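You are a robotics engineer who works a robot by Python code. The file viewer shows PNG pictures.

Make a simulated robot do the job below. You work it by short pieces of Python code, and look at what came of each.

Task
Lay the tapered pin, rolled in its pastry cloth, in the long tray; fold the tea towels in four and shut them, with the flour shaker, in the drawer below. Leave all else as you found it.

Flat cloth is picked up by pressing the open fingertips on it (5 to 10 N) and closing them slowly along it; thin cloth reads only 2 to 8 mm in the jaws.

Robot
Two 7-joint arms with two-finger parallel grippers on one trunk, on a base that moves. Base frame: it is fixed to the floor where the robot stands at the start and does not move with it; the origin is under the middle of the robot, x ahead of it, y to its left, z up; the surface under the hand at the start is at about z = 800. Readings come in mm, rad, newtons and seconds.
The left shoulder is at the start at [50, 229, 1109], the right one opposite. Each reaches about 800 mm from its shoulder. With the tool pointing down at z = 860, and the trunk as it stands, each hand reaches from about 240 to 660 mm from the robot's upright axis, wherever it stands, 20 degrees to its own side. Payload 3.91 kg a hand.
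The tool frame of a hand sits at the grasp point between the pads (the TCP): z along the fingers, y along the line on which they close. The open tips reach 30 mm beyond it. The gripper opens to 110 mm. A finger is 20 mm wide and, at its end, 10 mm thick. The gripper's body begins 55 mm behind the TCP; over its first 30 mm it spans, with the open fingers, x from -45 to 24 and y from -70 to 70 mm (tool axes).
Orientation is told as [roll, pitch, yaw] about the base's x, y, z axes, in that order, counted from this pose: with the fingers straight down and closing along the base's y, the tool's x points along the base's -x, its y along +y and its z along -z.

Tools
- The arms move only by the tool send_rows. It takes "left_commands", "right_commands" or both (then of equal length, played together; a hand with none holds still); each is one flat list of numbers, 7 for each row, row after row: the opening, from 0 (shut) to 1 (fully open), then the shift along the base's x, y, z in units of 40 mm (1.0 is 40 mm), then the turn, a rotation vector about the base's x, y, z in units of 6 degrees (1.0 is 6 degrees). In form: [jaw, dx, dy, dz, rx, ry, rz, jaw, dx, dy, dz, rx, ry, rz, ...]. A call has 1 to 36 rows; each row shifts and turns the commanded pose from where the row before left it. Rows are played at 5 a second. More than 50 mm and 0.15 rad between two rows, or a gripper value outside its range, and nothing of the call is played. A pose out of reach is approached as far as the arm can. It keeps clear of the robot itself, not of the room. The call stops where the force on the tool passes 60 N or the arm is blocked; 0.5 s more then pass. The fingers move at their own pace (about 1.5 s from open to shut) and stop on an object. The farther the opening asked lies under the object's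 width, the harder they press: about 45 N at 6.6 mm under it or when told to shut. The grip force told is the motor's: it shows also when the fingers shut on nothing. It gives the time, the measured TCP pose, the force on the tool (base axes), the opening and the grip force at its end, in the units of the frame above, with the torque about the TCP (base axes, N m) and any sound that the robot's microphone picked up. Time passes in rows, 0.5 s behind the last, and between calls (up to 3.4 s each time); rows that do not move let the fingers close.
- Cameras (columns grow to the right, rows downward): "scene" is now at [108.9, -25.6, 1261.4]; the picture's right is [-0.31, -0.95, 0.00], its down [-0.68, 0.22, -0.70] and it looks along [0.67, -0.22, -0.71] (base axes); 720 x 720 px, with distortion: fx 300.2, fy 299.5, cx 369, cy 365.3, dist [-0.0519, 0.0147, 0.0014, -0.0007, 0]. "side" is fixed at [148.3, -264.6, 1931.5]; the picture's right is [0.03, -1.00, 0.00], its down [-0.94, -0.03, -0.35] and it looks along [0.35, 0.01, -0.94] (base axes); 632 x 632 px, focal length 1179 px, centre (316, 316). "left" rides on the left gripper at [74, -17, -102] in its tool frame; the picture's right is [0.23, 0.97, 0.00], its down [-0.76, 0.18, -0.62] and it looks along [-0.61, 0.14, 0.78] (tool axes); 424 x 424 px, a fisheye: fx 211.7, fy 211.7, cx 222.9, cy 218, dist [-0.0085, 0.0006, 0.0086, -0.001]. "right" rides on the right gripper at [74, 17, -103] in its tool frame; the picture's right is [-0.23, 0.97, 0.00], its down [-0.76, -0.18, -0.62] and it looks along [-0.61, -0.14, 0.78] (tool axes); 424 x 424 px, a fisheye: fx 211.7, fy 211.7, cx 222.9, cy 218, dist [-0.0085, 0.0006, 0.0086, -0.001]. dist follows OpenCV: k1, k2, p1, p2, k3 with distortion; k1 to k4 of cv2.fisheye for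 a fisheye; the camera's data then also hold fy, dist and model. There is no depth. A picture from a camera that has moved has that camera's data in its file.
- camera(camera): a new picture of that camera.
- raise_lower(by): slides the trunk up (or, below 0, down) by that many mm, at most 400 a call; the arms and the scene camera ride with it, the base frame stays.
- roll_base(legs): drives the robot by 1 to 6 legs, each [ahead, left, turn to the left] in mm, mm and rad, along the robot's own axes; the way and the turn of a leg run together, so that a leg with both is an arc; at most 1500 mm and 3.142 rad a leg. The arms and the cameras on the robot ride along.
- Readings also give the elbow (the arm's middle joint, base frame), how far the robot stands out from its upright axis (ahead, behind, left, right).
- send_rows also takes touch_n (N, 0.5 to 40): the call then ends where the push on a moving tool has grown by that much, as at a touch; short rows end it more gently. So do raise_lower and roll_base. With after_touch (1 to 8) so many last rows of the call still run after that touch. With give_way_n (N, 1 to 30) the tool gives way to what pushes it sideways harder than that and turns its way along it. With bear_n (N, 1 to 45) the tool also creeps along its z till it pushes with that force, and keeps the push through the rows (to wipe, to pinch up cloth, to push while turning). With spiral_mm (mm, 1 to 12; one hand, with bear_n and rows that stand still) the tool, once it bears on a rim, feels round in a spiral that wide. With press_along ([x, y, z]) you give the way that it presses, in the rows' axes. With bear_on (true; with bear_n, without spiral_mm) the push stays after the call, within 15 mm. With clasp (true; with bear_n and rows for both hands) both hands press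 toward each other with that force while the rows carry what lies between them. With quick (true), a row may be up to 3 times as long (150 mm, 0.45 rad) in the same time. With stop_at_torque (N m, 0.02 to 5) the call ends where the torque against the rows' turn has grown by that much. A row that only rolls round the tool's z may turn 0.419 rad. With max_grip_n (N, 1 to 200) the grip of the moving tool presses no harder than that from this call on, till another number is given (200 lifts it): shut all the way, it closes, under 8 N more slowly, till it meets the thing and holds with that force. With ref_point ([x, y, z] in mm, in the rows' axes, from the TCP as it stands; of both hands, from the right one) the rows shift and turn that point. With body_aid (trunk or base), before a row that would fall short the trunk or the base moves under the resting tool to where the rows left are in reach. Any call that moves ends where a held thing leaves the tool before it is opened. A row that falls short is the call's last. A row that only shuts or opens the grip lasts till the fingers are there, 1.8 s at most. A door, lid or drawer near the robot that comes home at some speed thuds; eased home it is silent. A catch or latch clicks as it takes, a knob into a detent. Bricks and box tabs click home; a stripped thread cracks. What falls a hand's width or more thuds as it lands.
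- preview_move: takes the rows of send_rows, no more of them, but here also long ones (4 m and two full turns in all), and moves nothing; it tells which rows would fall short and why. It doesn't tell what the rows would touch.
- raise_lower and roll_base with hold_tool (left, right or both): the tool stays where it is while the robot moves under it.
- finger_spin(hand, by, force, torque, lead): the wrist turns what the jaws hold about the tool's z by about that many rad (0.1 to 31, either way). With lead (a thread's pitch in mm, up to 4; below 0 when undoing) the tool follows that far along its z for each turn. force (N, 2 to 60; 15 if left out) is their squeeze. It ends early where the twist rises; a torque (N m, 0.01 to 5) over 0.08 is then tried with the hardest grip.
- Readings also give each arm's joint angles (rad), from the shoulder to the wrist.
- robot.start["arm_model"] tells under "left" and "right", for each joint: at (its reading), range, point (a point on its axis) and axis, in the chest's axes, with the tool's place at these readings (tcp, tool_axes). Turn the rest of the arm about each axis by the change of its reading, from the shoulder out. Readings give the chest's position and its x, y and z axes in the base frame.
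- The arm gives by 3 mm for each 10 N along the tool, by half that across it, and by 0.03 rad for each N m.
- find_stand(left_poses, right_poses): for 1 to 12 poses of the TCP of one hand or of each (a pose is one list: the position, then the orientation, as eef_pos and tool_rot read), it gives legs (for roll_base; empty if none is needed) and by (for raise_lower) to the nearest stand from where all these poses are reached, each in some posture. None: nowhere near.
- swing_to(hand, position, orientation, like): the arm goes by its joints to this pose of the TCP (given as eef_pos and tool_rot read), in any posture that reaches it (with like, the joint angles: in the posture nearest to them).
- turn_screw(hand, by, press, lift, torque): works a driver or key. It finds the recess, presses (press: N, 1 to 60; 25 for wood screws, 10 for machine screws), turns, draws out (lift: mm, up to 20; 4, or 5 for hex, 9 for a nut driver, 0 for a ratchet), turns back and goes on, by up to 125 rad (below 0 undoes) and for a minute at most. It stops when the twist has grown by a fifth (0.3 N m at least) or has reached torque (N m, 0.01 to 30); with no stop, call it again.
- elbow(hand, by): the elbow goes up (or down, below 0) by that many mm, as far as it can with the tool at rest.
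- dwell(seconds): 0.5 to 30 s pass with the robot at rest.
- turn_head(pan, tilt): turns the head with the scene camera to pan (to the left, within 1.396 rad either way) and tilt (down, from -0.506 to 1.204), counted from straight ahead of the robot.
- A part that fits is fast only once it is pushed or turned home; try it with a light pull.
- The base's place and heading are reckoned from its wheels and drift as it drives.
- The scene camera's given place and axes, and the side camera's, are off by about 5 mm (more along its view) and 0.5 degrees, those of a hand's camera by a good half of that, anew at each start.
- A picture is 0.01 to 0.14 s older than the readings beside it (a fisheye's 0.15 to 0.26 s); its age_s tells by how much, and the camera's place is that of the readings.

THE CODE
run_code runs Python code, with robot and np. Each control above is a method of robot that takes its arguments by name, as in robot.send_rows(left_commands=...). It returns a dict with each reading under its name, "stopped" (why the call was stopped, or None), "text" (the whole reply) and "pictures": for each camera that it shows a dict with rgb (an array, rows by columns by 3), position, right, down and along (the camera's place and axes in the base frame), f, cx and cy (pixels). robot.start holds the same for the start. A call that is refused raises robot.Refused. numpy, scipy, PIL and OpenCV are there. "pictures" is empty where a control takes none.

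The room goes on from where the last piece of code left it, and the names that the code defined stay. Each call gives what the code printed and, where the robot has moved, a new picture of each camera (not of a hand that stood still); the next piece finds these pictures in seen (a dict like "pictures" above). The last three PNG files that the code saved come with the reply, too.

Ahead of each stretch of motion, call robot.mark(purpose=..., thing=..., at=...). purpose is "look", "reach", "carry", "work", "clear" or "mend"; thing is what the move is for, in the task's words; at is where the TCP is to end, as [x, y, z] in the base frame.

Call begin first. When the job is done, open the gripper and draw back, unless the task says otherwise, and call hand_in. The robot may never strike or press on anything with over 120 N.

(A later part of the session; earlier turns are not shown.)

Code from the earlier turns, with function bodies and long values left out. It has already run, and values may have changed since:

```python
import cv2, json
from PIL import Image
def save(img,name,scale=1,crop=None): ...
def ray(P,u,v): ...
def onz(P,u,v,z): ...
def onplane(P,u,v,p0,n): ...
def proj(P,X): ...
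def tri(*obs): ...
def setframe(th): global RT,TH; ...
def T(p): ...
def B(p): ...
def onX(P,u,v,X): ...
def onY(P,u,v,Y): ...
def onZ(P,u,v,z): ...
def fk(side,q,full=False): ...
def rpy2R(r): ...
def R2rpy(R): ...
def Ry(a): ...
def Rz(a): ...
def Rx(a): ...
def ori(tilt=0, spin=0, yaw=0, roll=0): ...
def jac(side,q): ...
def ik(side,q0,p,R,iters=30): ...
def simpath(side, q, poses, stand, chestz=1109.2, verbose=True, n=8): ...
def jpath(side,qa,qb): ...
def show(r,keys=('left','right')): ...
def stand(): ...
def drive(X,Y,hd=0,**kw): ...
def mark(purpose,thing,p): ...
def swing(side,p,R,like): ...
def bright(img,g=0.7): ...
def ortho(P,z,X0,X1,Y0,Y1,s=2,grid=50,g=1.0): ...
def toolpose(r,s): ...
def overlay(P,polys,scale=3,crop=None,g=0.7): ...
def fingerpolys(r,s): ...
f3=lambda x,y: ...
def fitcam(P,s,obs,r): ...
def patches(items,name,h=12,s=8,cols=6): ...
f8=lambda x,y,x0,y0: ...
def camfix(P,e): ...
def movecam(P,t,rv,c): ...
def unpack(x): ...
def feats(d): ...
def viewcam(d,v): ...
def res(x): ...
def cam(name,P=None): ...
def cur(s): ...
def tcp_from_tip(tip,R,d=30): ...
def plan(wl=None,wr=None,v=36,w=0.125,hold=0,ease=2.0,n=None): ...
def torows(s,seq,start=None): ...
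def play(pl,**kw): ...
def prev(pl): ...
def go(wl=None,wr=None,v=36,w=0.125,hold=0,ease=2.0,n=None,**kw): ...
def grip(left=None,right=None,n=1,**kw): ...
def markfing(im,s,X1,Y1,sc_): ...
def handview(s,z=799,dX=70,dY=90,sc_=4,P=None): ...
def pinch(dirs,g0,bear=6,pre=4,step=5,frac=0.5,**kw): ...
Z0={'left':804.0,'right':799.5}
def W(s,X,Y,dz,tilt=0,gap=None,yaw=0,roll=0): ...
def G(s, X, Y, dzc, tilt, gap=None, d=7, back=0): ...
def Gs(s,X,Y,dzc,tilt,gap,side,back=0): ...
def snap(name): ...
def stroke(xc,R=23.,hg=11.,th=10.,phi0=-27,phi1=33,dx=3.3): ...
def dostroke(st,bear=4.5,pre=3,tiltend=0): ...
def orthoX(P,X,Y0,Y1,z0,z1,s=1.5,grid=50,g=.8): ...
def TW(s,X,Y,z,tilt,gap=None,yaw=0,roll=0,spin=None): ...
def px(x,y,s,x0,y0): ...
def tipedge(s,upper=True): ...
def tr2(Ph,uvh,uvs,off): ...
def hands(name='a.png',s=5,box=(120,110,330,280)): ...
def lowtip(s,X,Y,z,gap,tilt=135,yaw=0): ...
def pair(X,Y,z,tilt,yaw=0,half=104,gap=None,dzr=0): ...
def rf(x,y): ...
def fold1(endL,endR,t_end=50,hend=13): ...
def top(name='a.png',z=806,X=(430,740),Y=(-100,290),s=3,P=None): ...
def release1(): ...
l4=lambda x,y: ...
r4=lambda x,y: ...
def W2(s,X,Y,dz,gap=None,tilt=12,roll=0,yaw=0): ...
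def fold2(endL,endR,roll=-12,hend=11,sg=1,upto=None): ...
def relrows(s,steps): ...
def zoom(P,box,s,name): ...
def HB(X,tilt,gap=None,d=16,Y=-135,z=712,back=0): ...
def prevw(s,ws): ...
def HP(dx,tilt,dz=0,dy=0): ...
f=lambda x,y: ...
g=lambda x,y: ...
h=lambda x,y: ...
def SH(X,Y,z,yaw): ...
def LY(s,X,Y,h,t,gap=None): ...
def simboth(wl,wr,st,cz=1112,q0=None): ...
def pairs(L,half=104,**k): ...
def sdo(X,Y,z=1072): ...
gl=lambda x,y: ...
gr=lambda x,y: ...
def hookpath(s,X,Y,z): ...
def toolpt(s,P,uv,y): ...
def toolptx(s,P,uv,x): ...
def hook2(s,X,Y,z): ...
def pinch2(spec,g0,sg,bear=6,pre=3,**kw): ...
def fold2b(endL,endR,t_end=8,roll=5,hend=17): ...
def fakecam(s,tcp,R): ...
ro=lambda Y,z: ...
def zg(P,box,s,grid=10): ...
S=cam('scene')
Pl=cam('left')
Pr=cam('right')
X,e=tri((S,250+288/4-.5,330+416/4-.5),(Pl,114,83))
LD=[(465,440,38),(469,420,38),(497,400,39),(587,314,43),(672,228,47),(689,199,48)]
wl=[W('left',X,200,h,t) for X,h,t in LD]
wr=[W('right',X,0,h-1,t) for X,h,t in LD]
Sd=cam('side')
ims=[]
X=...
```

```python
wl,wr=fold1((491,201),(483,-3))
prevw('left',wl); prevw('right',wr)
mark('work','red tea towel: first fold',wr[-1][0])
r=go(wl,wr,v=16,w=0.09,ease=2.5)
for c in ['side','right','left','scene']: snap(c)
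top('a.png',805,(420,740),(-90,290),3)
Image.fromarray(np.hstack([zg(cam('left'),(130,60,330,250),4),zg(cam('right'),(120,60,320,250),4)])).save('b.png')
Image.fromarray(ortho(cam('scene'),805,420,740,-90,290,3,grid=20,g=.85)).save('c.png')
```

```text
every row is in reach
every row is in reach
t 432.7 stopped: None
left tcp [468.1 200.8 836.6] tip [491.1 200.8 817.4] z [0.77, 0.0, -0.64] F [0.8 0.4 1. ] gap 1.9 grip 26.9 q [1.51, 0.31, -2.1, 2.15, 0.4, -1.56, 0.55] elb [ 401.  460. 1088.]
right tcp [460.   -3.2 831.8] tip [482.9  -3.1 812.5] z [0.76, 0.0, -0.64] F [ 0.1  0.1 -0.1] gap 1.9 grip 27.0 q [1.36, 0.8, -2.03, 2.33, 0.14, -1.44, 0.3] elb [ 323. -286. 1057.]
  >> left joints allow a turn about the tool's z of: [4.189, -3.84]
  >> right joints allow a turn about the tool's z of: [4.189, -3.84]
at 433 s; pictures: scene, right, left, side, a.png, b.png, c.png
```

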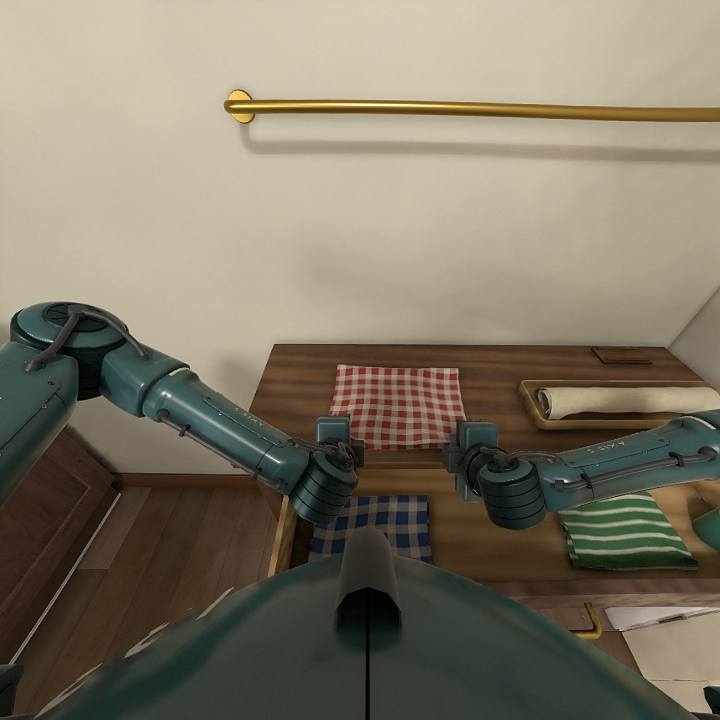

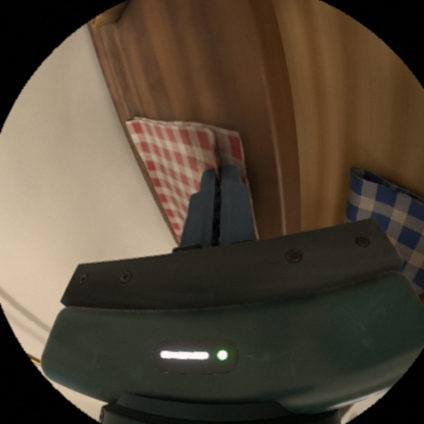

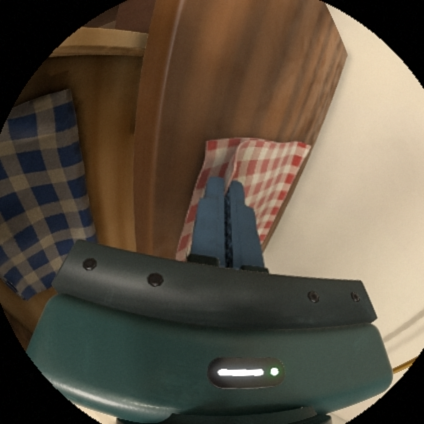

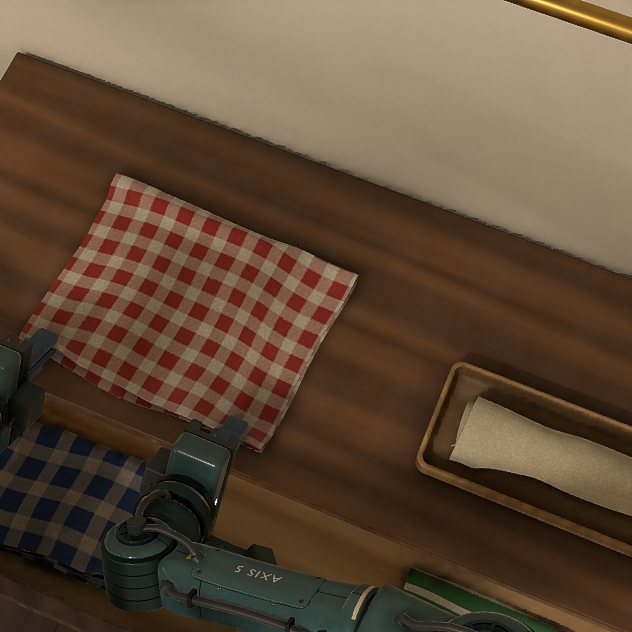

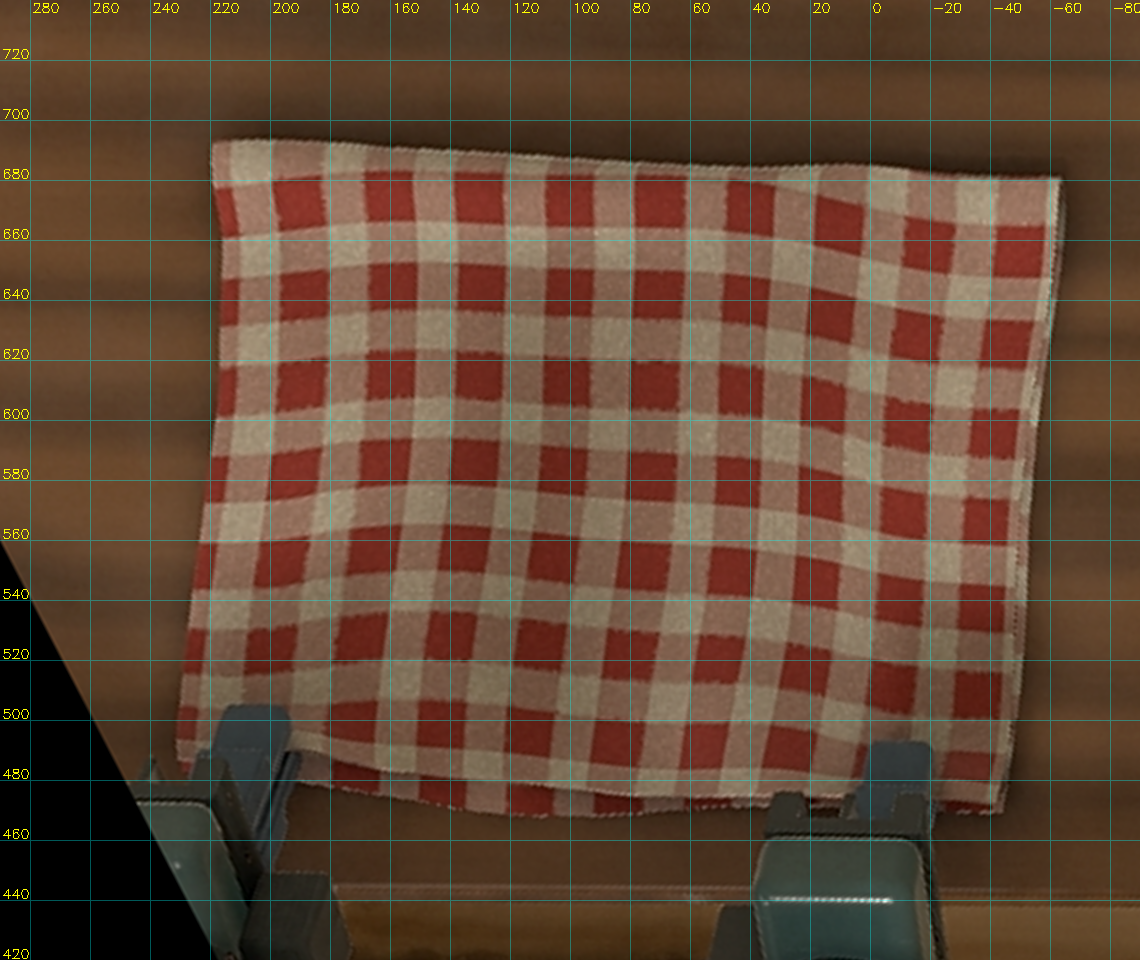

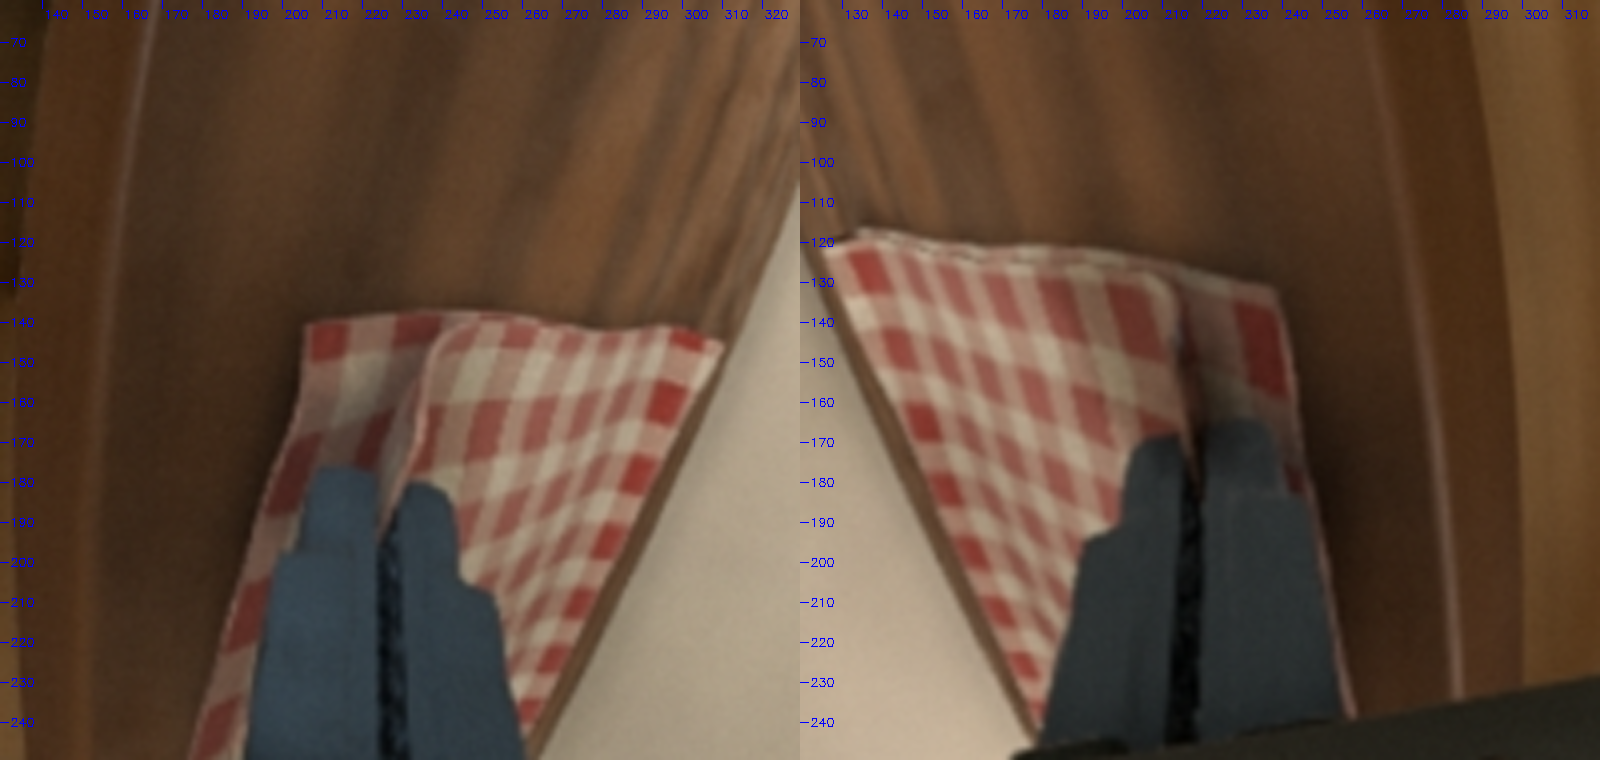

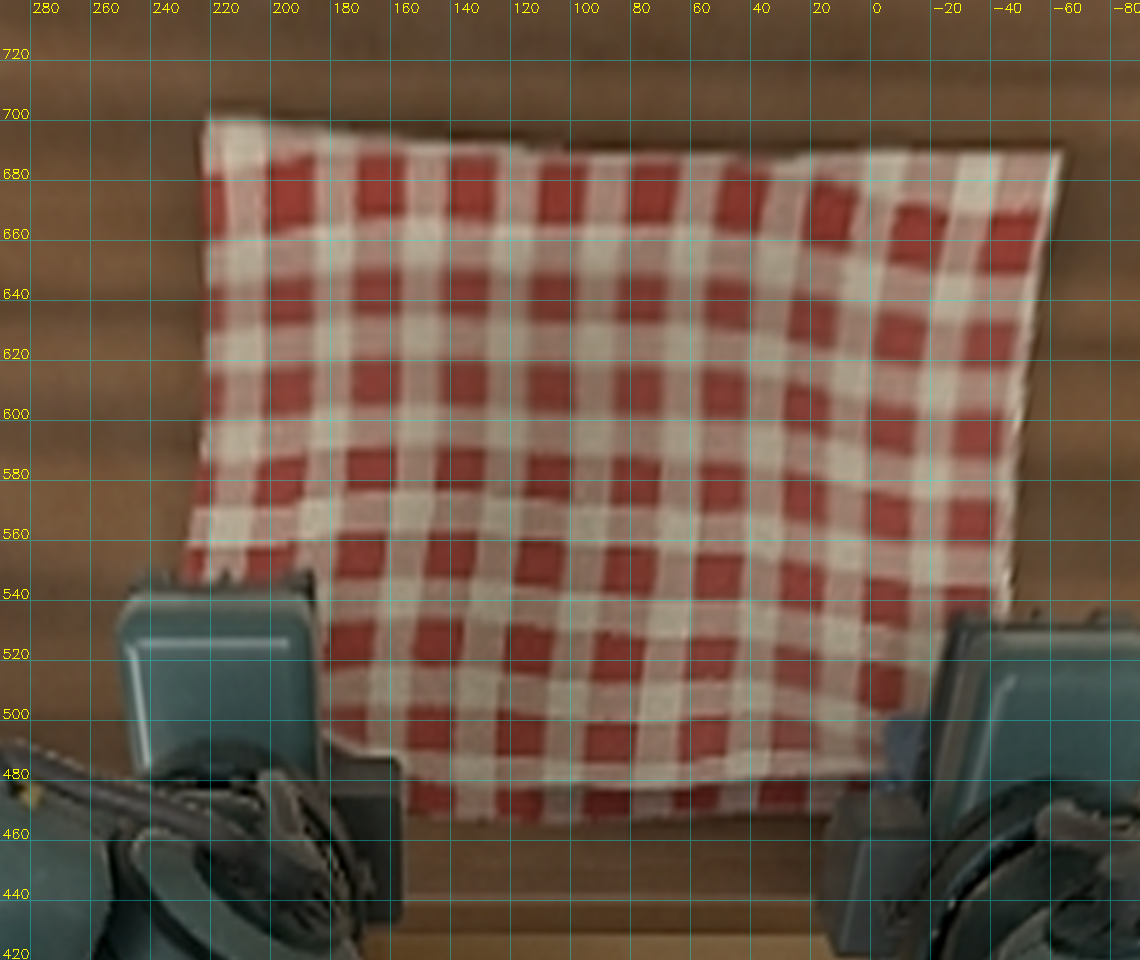

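```python
out=[]
for s in('left','right'):
    p,R=cur(s); up=R[:,1]*np.sign(R[2,1]); out.append([(p+np.array([-3,0,0]),R,0),(p+np.array([-3,0,0])+9*up,R,20)])
mark('clear','red tea towel: let go after the first fold',W('right',450,-3,60,28)[0])
go(out[0],out[1],n=3,ease=.1,hold=1)
out=[]
for s in('left','right'):
    p,R=cur(s); t=p+30*R[:,2]
    out.append([TW(s,t[0]-25,t[1],t[2]+10,44,24),TW(s,t[0]-36,t[1],t[2]+38,28,36)])
r=go(out[0],out[1],v=12,w=0.08,ease=1.5)
for c in ['side','right','left','scene']: snap(c)
top('a.png',805,(420,740),(-90,290),3)
Image.fromarray(np.hstack([ortho(cam('left'),805,460,710,180,260,4,grid=20,g=.8),ortho(cam('right'),799,460,710,-80,0,4,grid=20,g=.8)])).save('b.png')
```

```text
t 433.7 stopped: None
left tcp [470.4 200.2 843. ] tip [493.4 200.3 823.8] z [0.77, 0.0, -0.64] F [0.6 0.6 0.8] gap 20.0 grip 0.1 q [1.53, 0.31, -2.09, 2.15, 0.42, -1.56, 0.54] elb [ 401.  462. 1092.]
right tcp [462.4  -2.9 838.8] tip [485.4  -2.9 819.5] z [0.76, -0.0, -0.64] F [-0.3  0.1  0.1] gap 20.0 grip 0.1 q [1.39, 0.8, -2.04, 2.34, 0.17, -1.44, 0.3] elb [ 325. -285. 1064.]
  >> left joints allow a turn about the tool's z of: [4.189, -3.84]
  >> right joints allow a turn about the tool's z of: [4.363, -3.665]
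t 435.7 stopped: None
left tcp [443.5 200.5 889. ] tip [457.6 200.5 862.5] z [0.47, 0.0, -0.88] F [0.7 0.4 0.3] gap 35.9 grip 0.0 q [1.65, 0.41, -1.86, 2.18, 1.0, -1.44, 0.29] elb [ 393.  489. 1134.]
right tcp [435.7  -3.6 884.7] tip [449.8  -3.4 858.2] z [0.47, 0.01, -0.88] F [-0.3  0.1  0.2] gap 35.9 grip 0.1 q [1.59, 0.86, -1.86, 2.38, 0.88, -1.38, 0.07] elb [ 319. -298. 1115.]
  >> left joints allow a turn about the tool's z of: [3.84, -3.316]
  >> right joints allow a turn about the tool's z of: [3.665, -3.491]
at 436 s; pictures: scene, right, left, side, a.png, b.png
```

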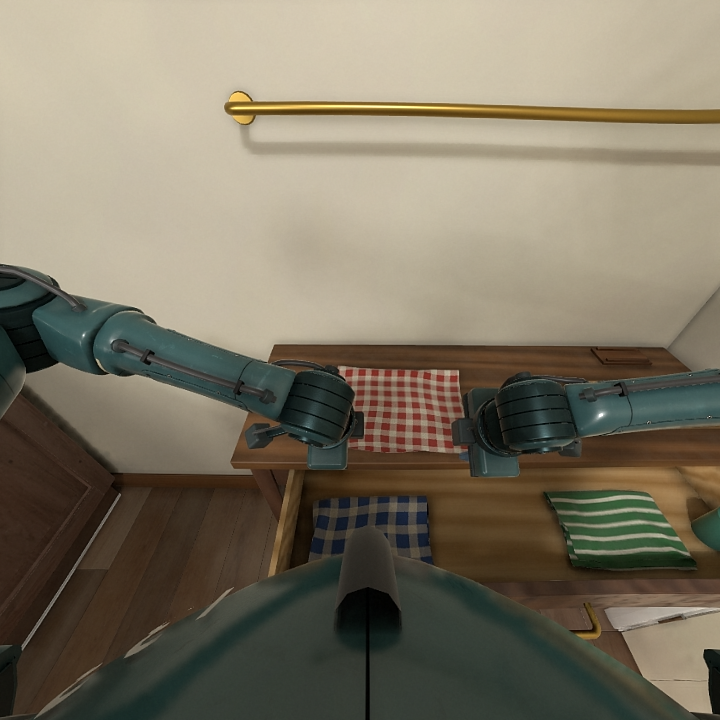

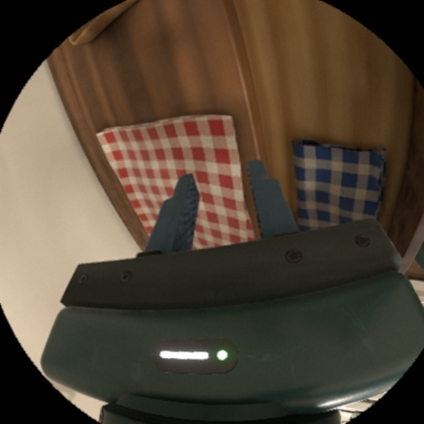

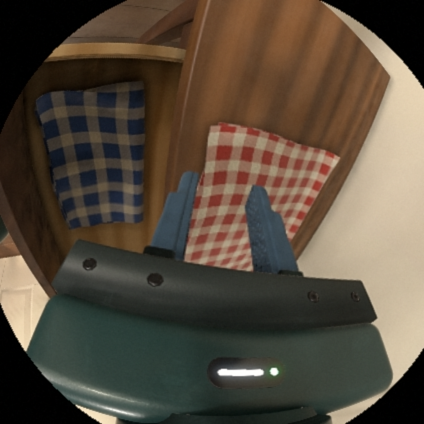

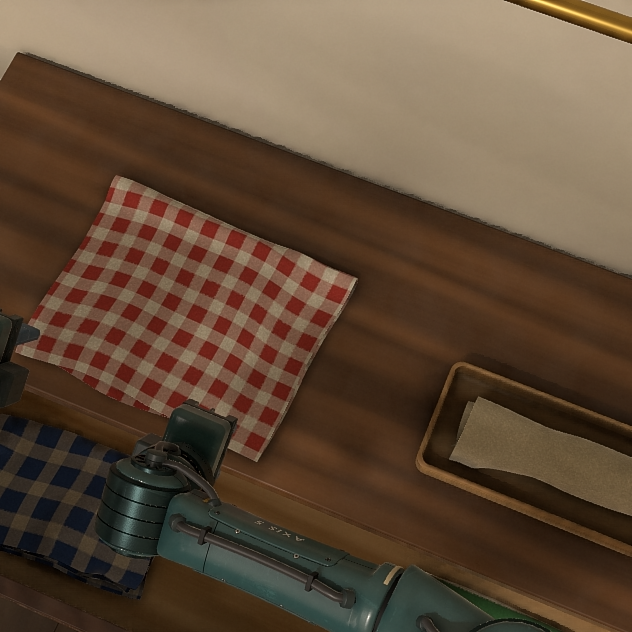

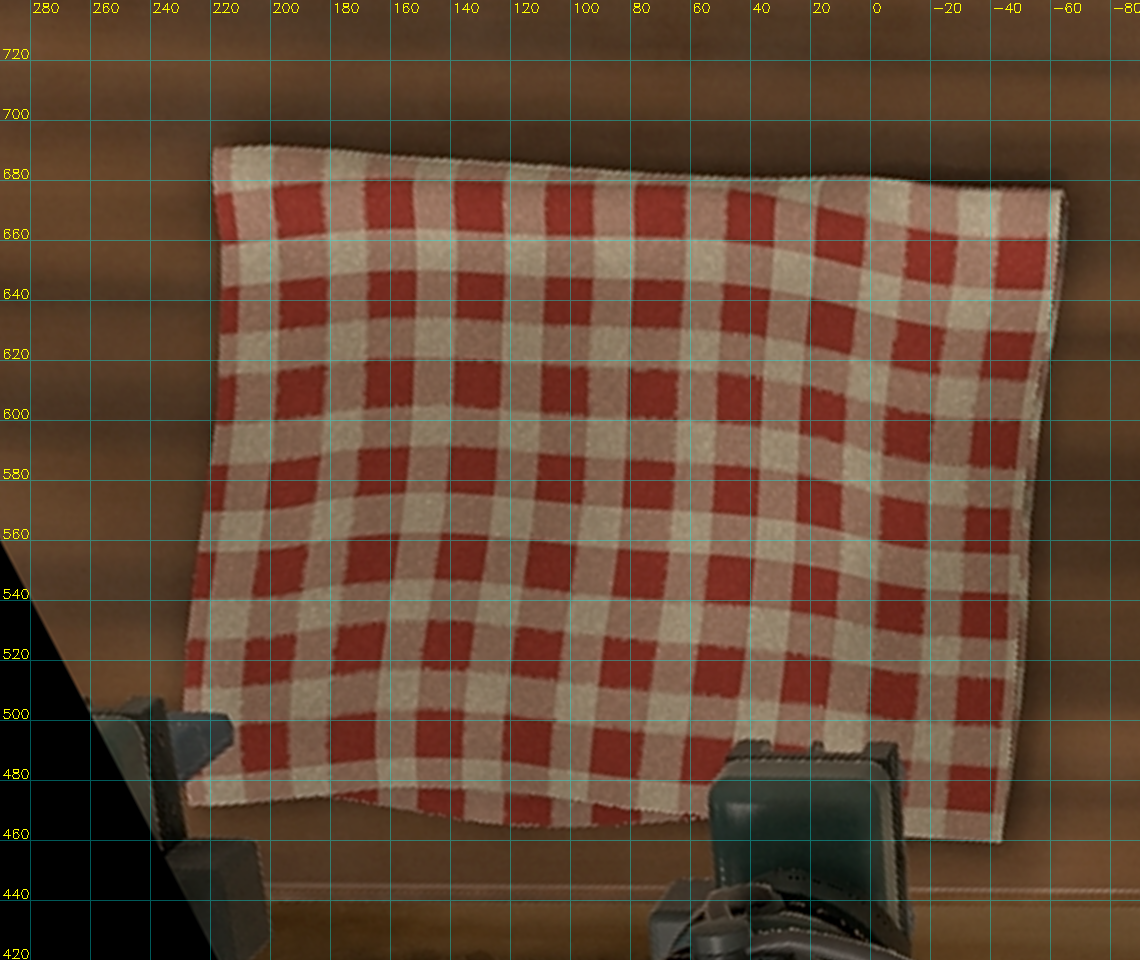

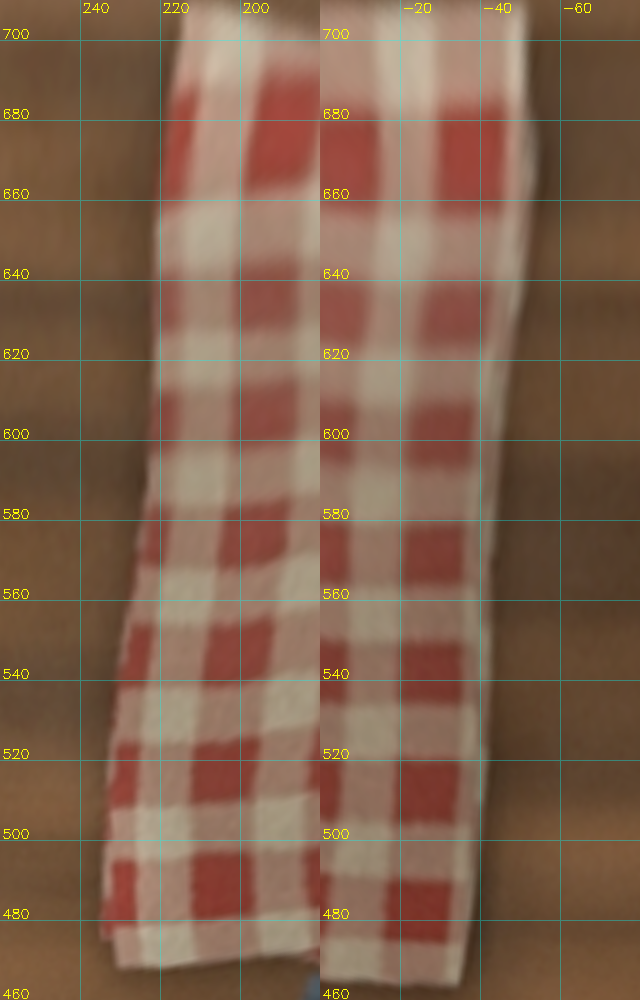

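```python
mark('reach','red tea towel: its right edge, for the second fold',W2('right',486,-22,0,36,6)[0])
show(drive(110,12,0)); print(stand())
wl=[TW('left',600,30,878,16,36,spin=-50),TW('left',648,-28,858,8,36,spin=-12),W2('left',654,-42,30,36,6)]
wr=[TW('right',492,-110,865,16,36,spin=50),TW('right',486,-46,852,8,36,spin=12),W2('right',486,-22,30,36,6)]
prevw('left',wl); prevw('right',wr)
o=simboth(wl+[W2('left',654,-42,0,36,6),W2('left',660,70,98,36,6),W2('left',667,187,15,36,6),W2('left',667,225,8,36,6)],wr+[W2('right',486,-22,0,36,6),W2('right',490,90,98,36,6),W2('right',497,200,15,36,6),W2('right',497,240,8,36,6)],stand())
```

```text
t 440.5 stopped: stopped in leg 1: the robot was blocked (trunk on something outside, right, 0.71 m up); the commanded pose is now the measured one
left tcp [452.  181.  888.8] tip [466.1 181.1 862.3] z [0.47, 0.0, -0.88] F [0.9 0.5 0.4] gap 35.9 grip 0.2 q [1.65, 0.41, -1.86, 2.19, 0.99, -1.44, 0.29] elb [ 401.  469. 1133.]
right tcp [444.8 -23.1 884.4] tip [459.  -22.9 857.9] z [0.47, 0.01, -0.88] F [-0.5 -0.2  0.4] gap 35.9 grip 0.1 q [1.59, 0.86, -1.86, 2.38, 0.88, -1.38, 0.07] elb [ 328. -317. 1115.]
  >> the trunk leant on something, up to 31 N
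  >> stops so far: 1
  >> stopped in leg 1: the robot was blocked (trunk on something outside, right, 0.71 m up); the commanded pose is now the measured one
(np.float64(60.652390443786224), np.float64(131.19088205151496), np.float64(0.07458983188194113))
left hand would fall short: row 2, 3 (row 2: joint 2 at its end (1 is at the shoulder); short by 34.0 mm and 0.279 rad; no clear posture reaches the last pose from here; it does with the base 71.0 mm ahead and -71.0 to the left; with body_aid the robot looks for a place from which the rows are in reach)
every row is in reach
left
[592.  30. 907.] q [1.55, -0.12, -1.62, 1.09, 1.31, -1.42, 0.37] err 0.0 jump 0.18 elbow [ 416.  304. 1105.] wrist [ 539.   30. 1089.]
[644. -28. 888.] q [1.5, -0.38, -1.57, 0.53, 1.4, -1.38, 0.71] err 29.5 jump 0.14 elbow [ 390.  227. 1091.] wrist [ 590.    3. 1076.]
[651. -42. 864.] q [1.45, -0.38, -1.57, 0.52, 1.39, -1.34, 0.91] err 44.8 jump 0.03 elbow [ 389.  227. 1078.] wrist [ 590.    4. 1054.]
[651. -42. 834.] q [1.39, -0.38, -1.57, 0.51, 1.34, -1.3, 0.91] err 47.1 jump 0.01 elbow [ 386.  227. 1062.] wrist [ 588.    6. 1026.]
[657.  70. 932.] q [1.58, -0.26, -1.55, 0.49, 1.49, -1.51, 0.76] err 39.0 jump 0.14 elbow [ 405.  261. 1116.] wrist [ 637.   70. 1121.]
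[664. 187. 849.] q [1.45, 0.13, -1.61, 0.91, 1.44, -1.38, 0.79] err 0.0 jump 0.10 elbow [ 418.  382. 1074.] wrist [ 644.  187. 1038.]
[664. 225. 842.] q [1.44, 0.24, -1.61, 0.99, 1.43, -1.36, 0.77] err 0.0 jump 0.01 elbow [ 414.  414. 1071.] wrist [ 644.  225. 1031.]
right
[ 484. -110.  894.] q [1.59, 1.09, -1.72, 2.16, 1.25, -1.33, 0.25] err 0.0 jump 0.05 elbow [ 273. -363. 1112.] wrist [ 431. -110. 1076.]
[482. -46. 882.] q [1.53, 0.85, -1.67, 2.05, 1.36, -1.42, 1.01] err 0.0 jump 0.10 elbow [ 330. -318. 1101.] wrist [ 455.  -46. 1070.]
[483. -22. 859.] q [1.48, 0.76, -1.68, 1.99, 1.34, -1.41, 1.26] err 0.0 jump 0.03 elbow [ 348. -297. 1089.] wrist [ 463.  -22. 1048.]
[483. -22. 829.] q [1.43, 0.75, -1.71, 1.96, 1.28, -1.36, 1.26] err 0.0 jump 0.01 elbow [ 349. -294. 1075.] wrist [ 463.  -22. 1018.]
[487.  90. 927.] q [1.6, 0.41, -1.59, 1.84, 1.49, -1.54, 1.43] err 0.0 jump 0.04 elbow [ 403. -204. 1121.] wrist [ 467.   90. 1116.]
[494. 200. 844.] q [1.47, 0.05, -1.71, 1.49, 1.38, -1.41, 1.47] err 0.0 jump 0.06 elbow [ 420.  -92. 1079.] wrist [ 474.  200. 1033.]
[494. 240. 837.] q [1.45, -0.09, -1.71, 1.34, 1.38, -1.41, 1.46] err 0.0 jump 0.02 elbow [ 416.  -51. 1073.] wrist [ 474.  240. 1026.]
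at 441 s; pictures: scene, right, left, side
```

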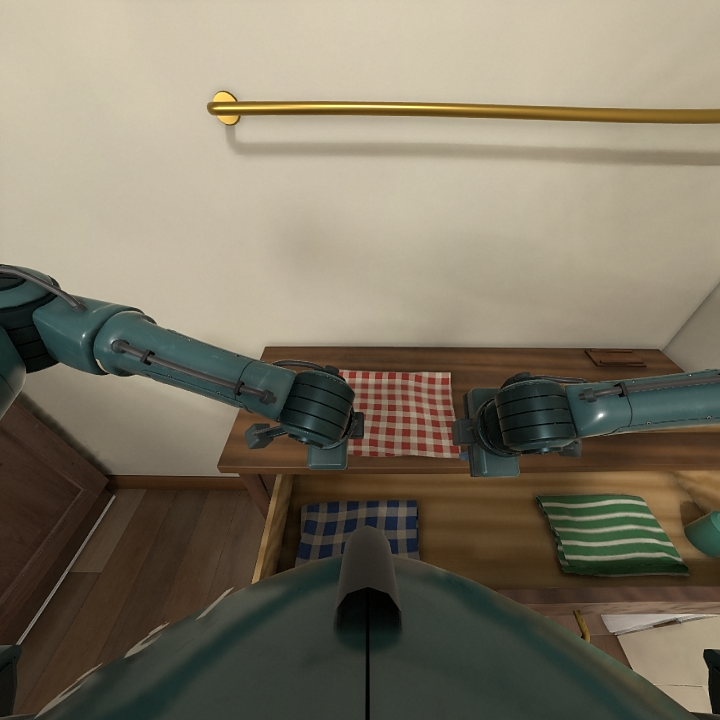

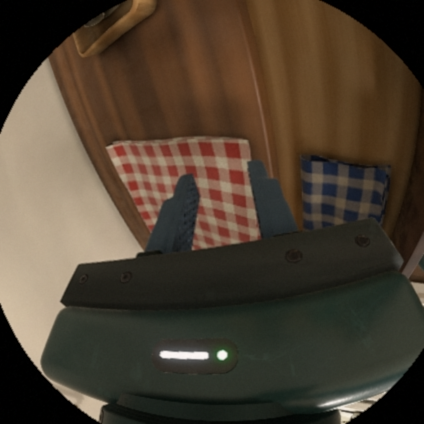

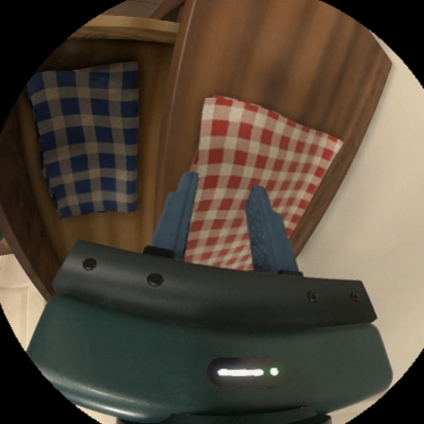

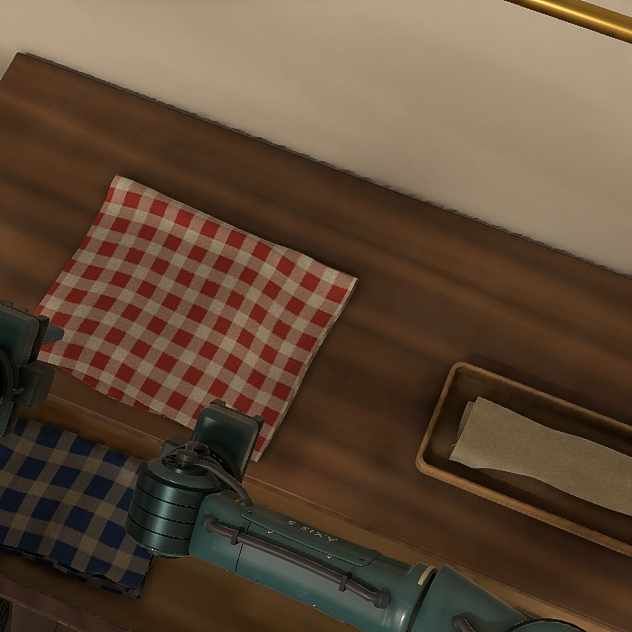

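```python
S=cam('scene')
print('handle right end',onZ(S,590,638,709).round(),' panel top front',onZ(S,640,604,770).round())
st=(50,192,0)
wl=[TW('left',478,228,866,17,36,spin=-50),TW('left',494,216,852,11,36,spin=-12),W2('left',497,214,30,36,9)]
wr=[TW('right',590,85,880,20,36,spin=50),TW('right',658,175,858,14,36,spin=12),W2('right',666,212,34,36,12)]
o=simboth(wl+[W2('left',497,214,0,36,9),W2('left',492,100,98,36,9),W2('left',486,-10,15,36,9,roll=-4),W2('left',486,-45,8,36,9,roll=-14)],wr+[W2('right',666,212,0,36,12),W2('right',660,100,98,36,12),W2('right',654,-17,15,36,12,roll=-4),W2('right',654,-52,8,36,12,roll=-14)],st)
```

```text
handle right end [ 221. -194.  709.]  panel top front [ 250. -249.  770.]
left
[469. 228. 895.] q [1.57, 0.41, -1.69, 1.97, 1.23, -1.46, 0.73] err 0.0 jump 0.06 elbow [ 392.  526. 1111.] wrist [ 414.  228. 1076.]
[488. 216. 881.] q [1.51, 0.36, -1.64, 1.8, 1.3, -1.48, 1.26] err 0.0 jump 0.07 elbow [ 397.  511. 1091.] wrist [ 452.  216. 1068.]
[492. 214. 864.] q [1.47, 0.34, -1.65, 1.75, 1.3, -1.45, 1.43] err 0.0 jump 0.02 elbow [ 397.  506. 1082.] wrist [ 463.  214. 1051.]
[492. 214. 834.] q [1.43, 0.33, -1.7, 1.73, 1.26, -1.4, 1.44] err 0.0 jump 0.01 elbow [ 396.  504. 1069.] wrist [ 463.  214. 1021.]
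[487. 100. 932.] q [1.6, -0.01, -1.58, 1.46, 1.44, -1.55, 1.48] err 0.0 jump 0.05 elbow [ 410.  397. 1120.] wrist [ 458.  100. 1119.]
[481.  -8. 849.] q [1.43, -0.35, -1.67, 1.04, 1.34, -1.36, 1.43] err 0.0 jump 0.07 elbow [ 381.  295. 1071.] wrist [ 452.    5. 1036.]
[481. -38. 841.] q [1.37, -0.34, -1.63, 1.04, 1.28, -1.22, 1.44] err 0.0 jump 0.02 elbow [ 379.  298. 1053.] wrist [ 452.    8. 1023.]
right
[580.  85. 908.] q [1.56, 0.54, -1.64, 1.7, 1.23, -1.37, 0.33] err 0.0 jump 0.10 elbow [ 375. -181. 1108.] wrist [ 515.   85. 1087.]
[651. 175. 887.] q [1.49, 0.12, -1.56, 1.04, 1.3, -1.38, 0.74] err 0.0 jump 0.10 elbow [ 409.  -53. 1086.] wrist [ 605.  175. 1071.]
[660. 212. 863.] q [1.44, -0.06, -1.56, 0.77, 1.31, -1.36, 0.86] err 0.0 jump 0.04 elbow [ 406.    3. 1073.] wrist [ 620.  212. 1049.]
[660. 212. 829.] q [1.39, -0.09, -1.58, 0.72, 1.28, -1.3, 0.85] err 0.0 jump 0.01 elbow [ 402.    9. 1056.] wrist [ 620.  212. 1015.]
[654. 100. 927.] q [1.54, 0.31, -1.52, 1.16, 1.37, -1.46, 0.86] err 0.0 jump 0.09 elbow [ 401. -112. 1104.] wrist [ 614.  100. 1113.]
[648. -15. 844.] q [1.42, 0.55, -1.6, 1.26, 1.29, -1.33, 0.75] err 0.0 jump 0.04 elbow [ 372. -182. 1071.] wrist [ 608.   -2. 1029.]
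[648. -45. 836.] q [1.44, 0.54, -1.67, 1.25, 1.19, -1.39, 0.76] err 0.0 jump 0.01 elbow [ 374. -179. 1075.] wrist [ 608.    0. 1016.]
at 441 s; pictures: none, as the robot has not moved
```

```python
mark('reach','red tea towel: its left edge, for the second fold',W2('left',497,214,0,36,9)[0])
r=show(drive(49,192,0)); print(stand())
if not r['stopped']:
    prevw('left',wl); prevw('right',wr)
    r=go(wl,wr,v=22,w=0.1,ease=3)
    for c in ['side','right','left','scene']: snap(c)
    Image.fromarray(np.hstack([handview('left',805,45,55,7),handview('right',799,45,55,7)])).save('a.png')
```

```text
t 442.0 stopped: None
left tcp [440.4 241.8 888.8] tip [454.5 241.8 862.3] z [0.47, 0.0, -0.88] F [0.6 0.2 0.5] gap 35.9 grip 0.0 q [1.65, 0.41, -1.86, 2.19, 0.99, -1.44, 0.29] elb [ 389.  530. 1133.]
right tcp [433.2  38.1 884.3] tip [447.3  38.3 857.8] z [0.47, 0.01, -0.88] F [-0.7  0.4  0.2] gap 35.9 grip 0.0 q [1.59, 0.86, -1.86, 2.38, 0.88, -1.38, 0.07] elb [ 316. -256. 1115.]
  >> stops so far: 1
(np.float64(50.20946947466475), np.float64(193.43383668601703), np.float64(0.18918139090810587))
every row is in reach
every row is in reach
t 446.5 stopped: None
left tcp [491.5 213.9 863.6] tip [496.1 214.  834. ] z [0.15, 0.0, -0.99] F [0.6 0.4 0.6] gap 35.9 grip 0.1 q [1.41, 0.33, -1.59, 1.73, 1.26, -1.5, 1.42] elb [ 394.  505. 1069.]
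right tcp [659.1 211.8 862.8] tip [665.4 211.8 833.5] z [0.21, -0.0, -0.98] F [-0.2 -0.3  0.3] gap 35.9 grip 0.2 q [1.42, -0.06, -1.54, 0.77, 1.28, -1.36, 0.86] elb [ 404.    3. 1073.]
  >> left joints allow a turn about the tool's z of: [4.363, -1.92]
  >> right joints allow a turn about the tool's z of: [2.094, -3.84]
  >> stops so far: 1
at 446 s; pictures: scene, right, left, side, a.png
```

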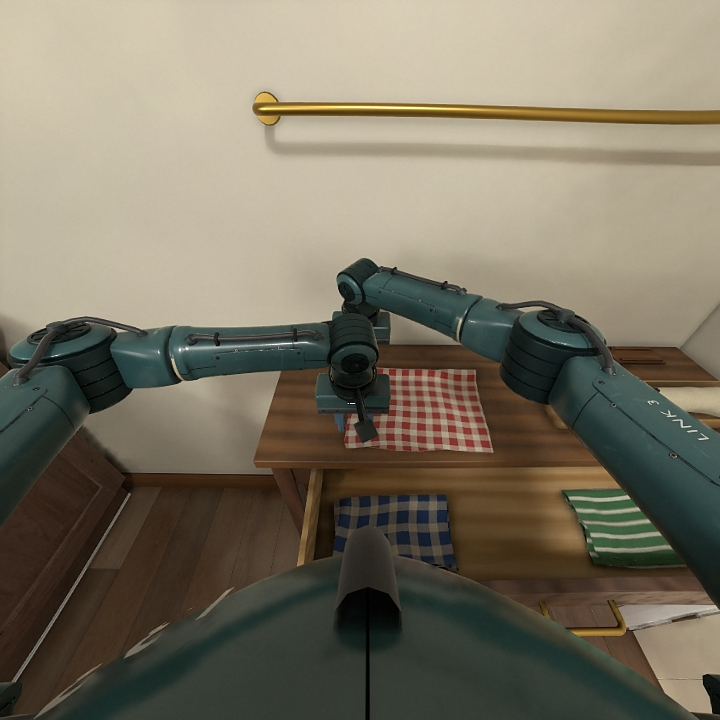

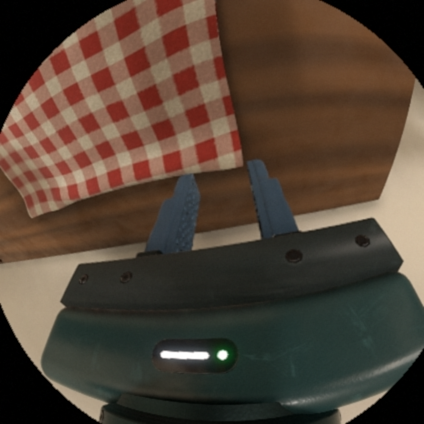

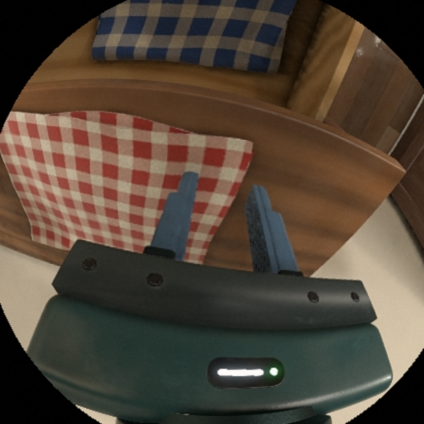

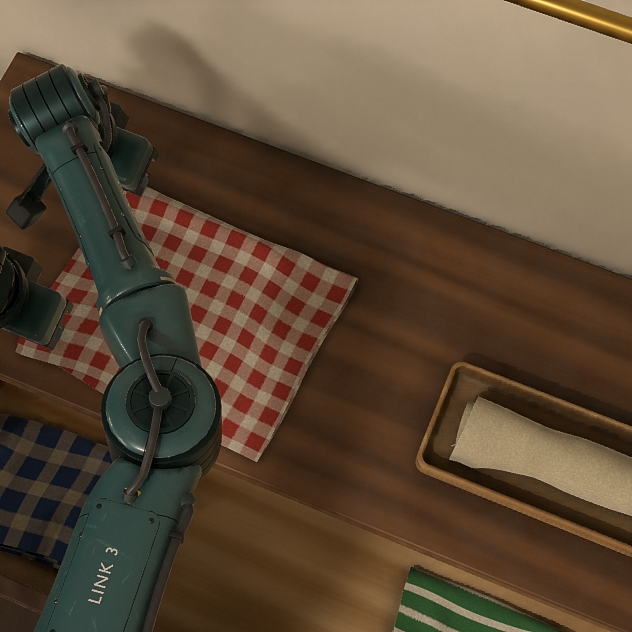

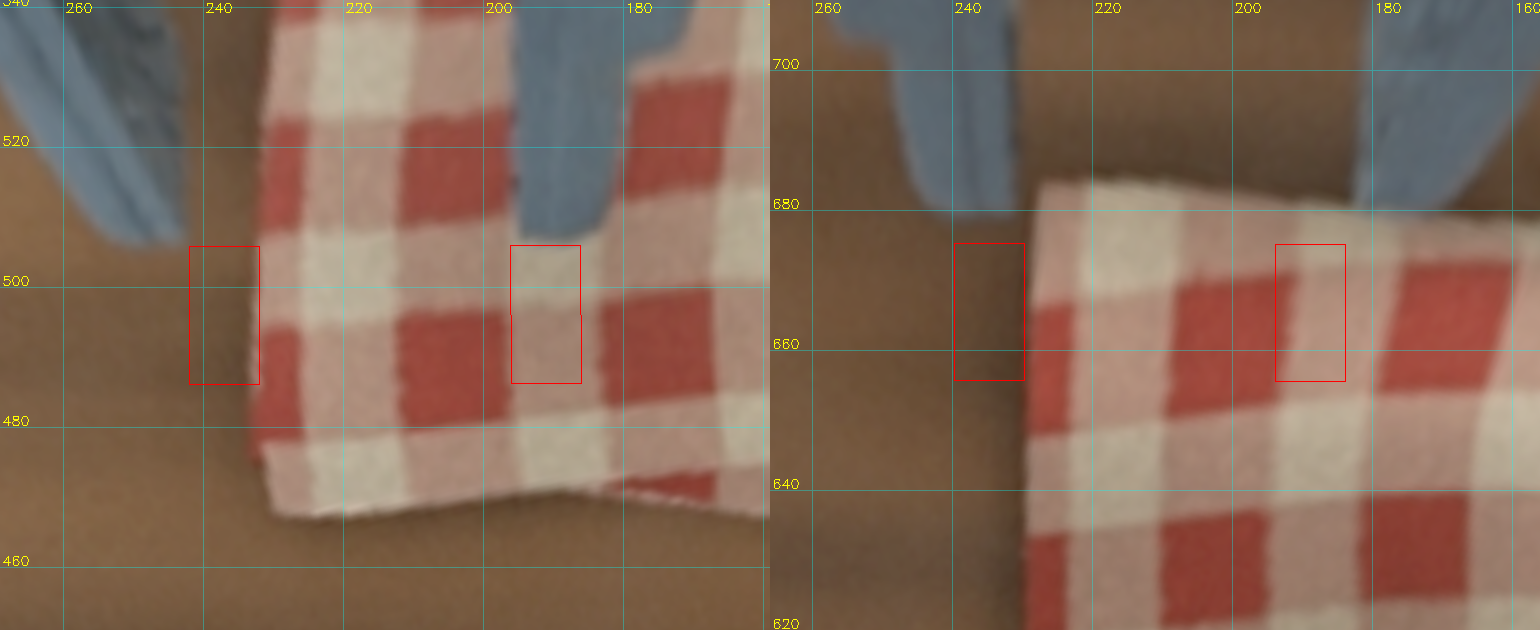

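```python
r=go([W2('left',497,218.8,14,36,9),W2('left',497,218.8,5,36,9)],[W2('right',663,215,14,36,12),W2('right',663,215,4,36,12)],v=10,ease=1.2)
t0={s:(T(r[s+'_ft_force']),T(r[s+'_ft_torque'])) for s in('left','right')}
r=grip(left=36,right=36,n=6,bear_n=6)
for s in('left','right'):
    F=T(r[s+'_ft_force'])-t0[s][0]; M=T(r[s+'_ft_torque'])-t0[s][1]
    print(s,'dF',F.round(2),'dM',M.round(3),'load centre dY mm',round((M[0]*1000-30*F[1])/max(F[2],.1),1))
for c in ['right','left']: snap(c)
Image.fromarray(np.hstack([handview('left',805,45,55,7),handview('right',799,45,55,7)])).save('a.png')
```

```text
t 447.7 stopped: None
left tcp [492.7 219.3 838.9] tip [497.6 219.2 809.3] z [0.16, -0.0, -0.99] F [0.3 0.2 0.8] gap 35.9 grip 0.1 q [1.37, 0.35, -1.62, 1.73, 1.2, -1.45, 1.41] elb [ 390.  510. 1056.]
right tcp [657.1 215.4 833. ] tip [663.3 215.4 803.7] z [0.21, -0.0, -0.98] F [-0.1  0.1  0.6] gap 35.9 grip 0.1 q [1.37, -0.08, -1.55, 0.73, 1.25, -1.31, 0.85] elb [ 400.   10. 1058.]
  >> left joints allow a turn about the tool's z of: [4.363, -2.094]
  >> right joints allow a turn about the tool's z of: [2.094, -3.84]
  >> stops so far: 1
t 449.1 stopped: None
left tcp [493.2 219.1 837. ] tip [498.1 218.9 807.4] z [0.16, -0.01, -0.99] F [-0.6  1.   6.3] gap 35.5 grip 0.1 q [1.36, 0.35, -1.62, 1.72, 1.2, -1.45, 1.4] elb [ 390.  510. 1055.]
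right tcp [659.  215.5 825.1] tip [665.2 215.4 795.8] z [0.21, -0.0, -0.98] F [-2.  -0.   5.7] gap 35.9 grip 0.1 q [1.36, -0.1, -1.54, 0.68, 1.24, -1.29, 0.83] elb [ 399.   18. 1053.]
  >> left joints allow a turn about the tool's z of: [4.363, -2.094]
  >> right joints allow a turn about the tool's z of: [2.269, -3.84]
  >> stops so far: 1
left dF [-0.9  0.7  5.5] dM [-0.1  0.1 -0. ] load centre dY mm -15.4
right dF [-1.9 -0.1  5.1] dM [-0.1 -0.  -0. ] load centre dY mm -23.1
at 449 s; pictures: scene, right, left, side, a.png
```

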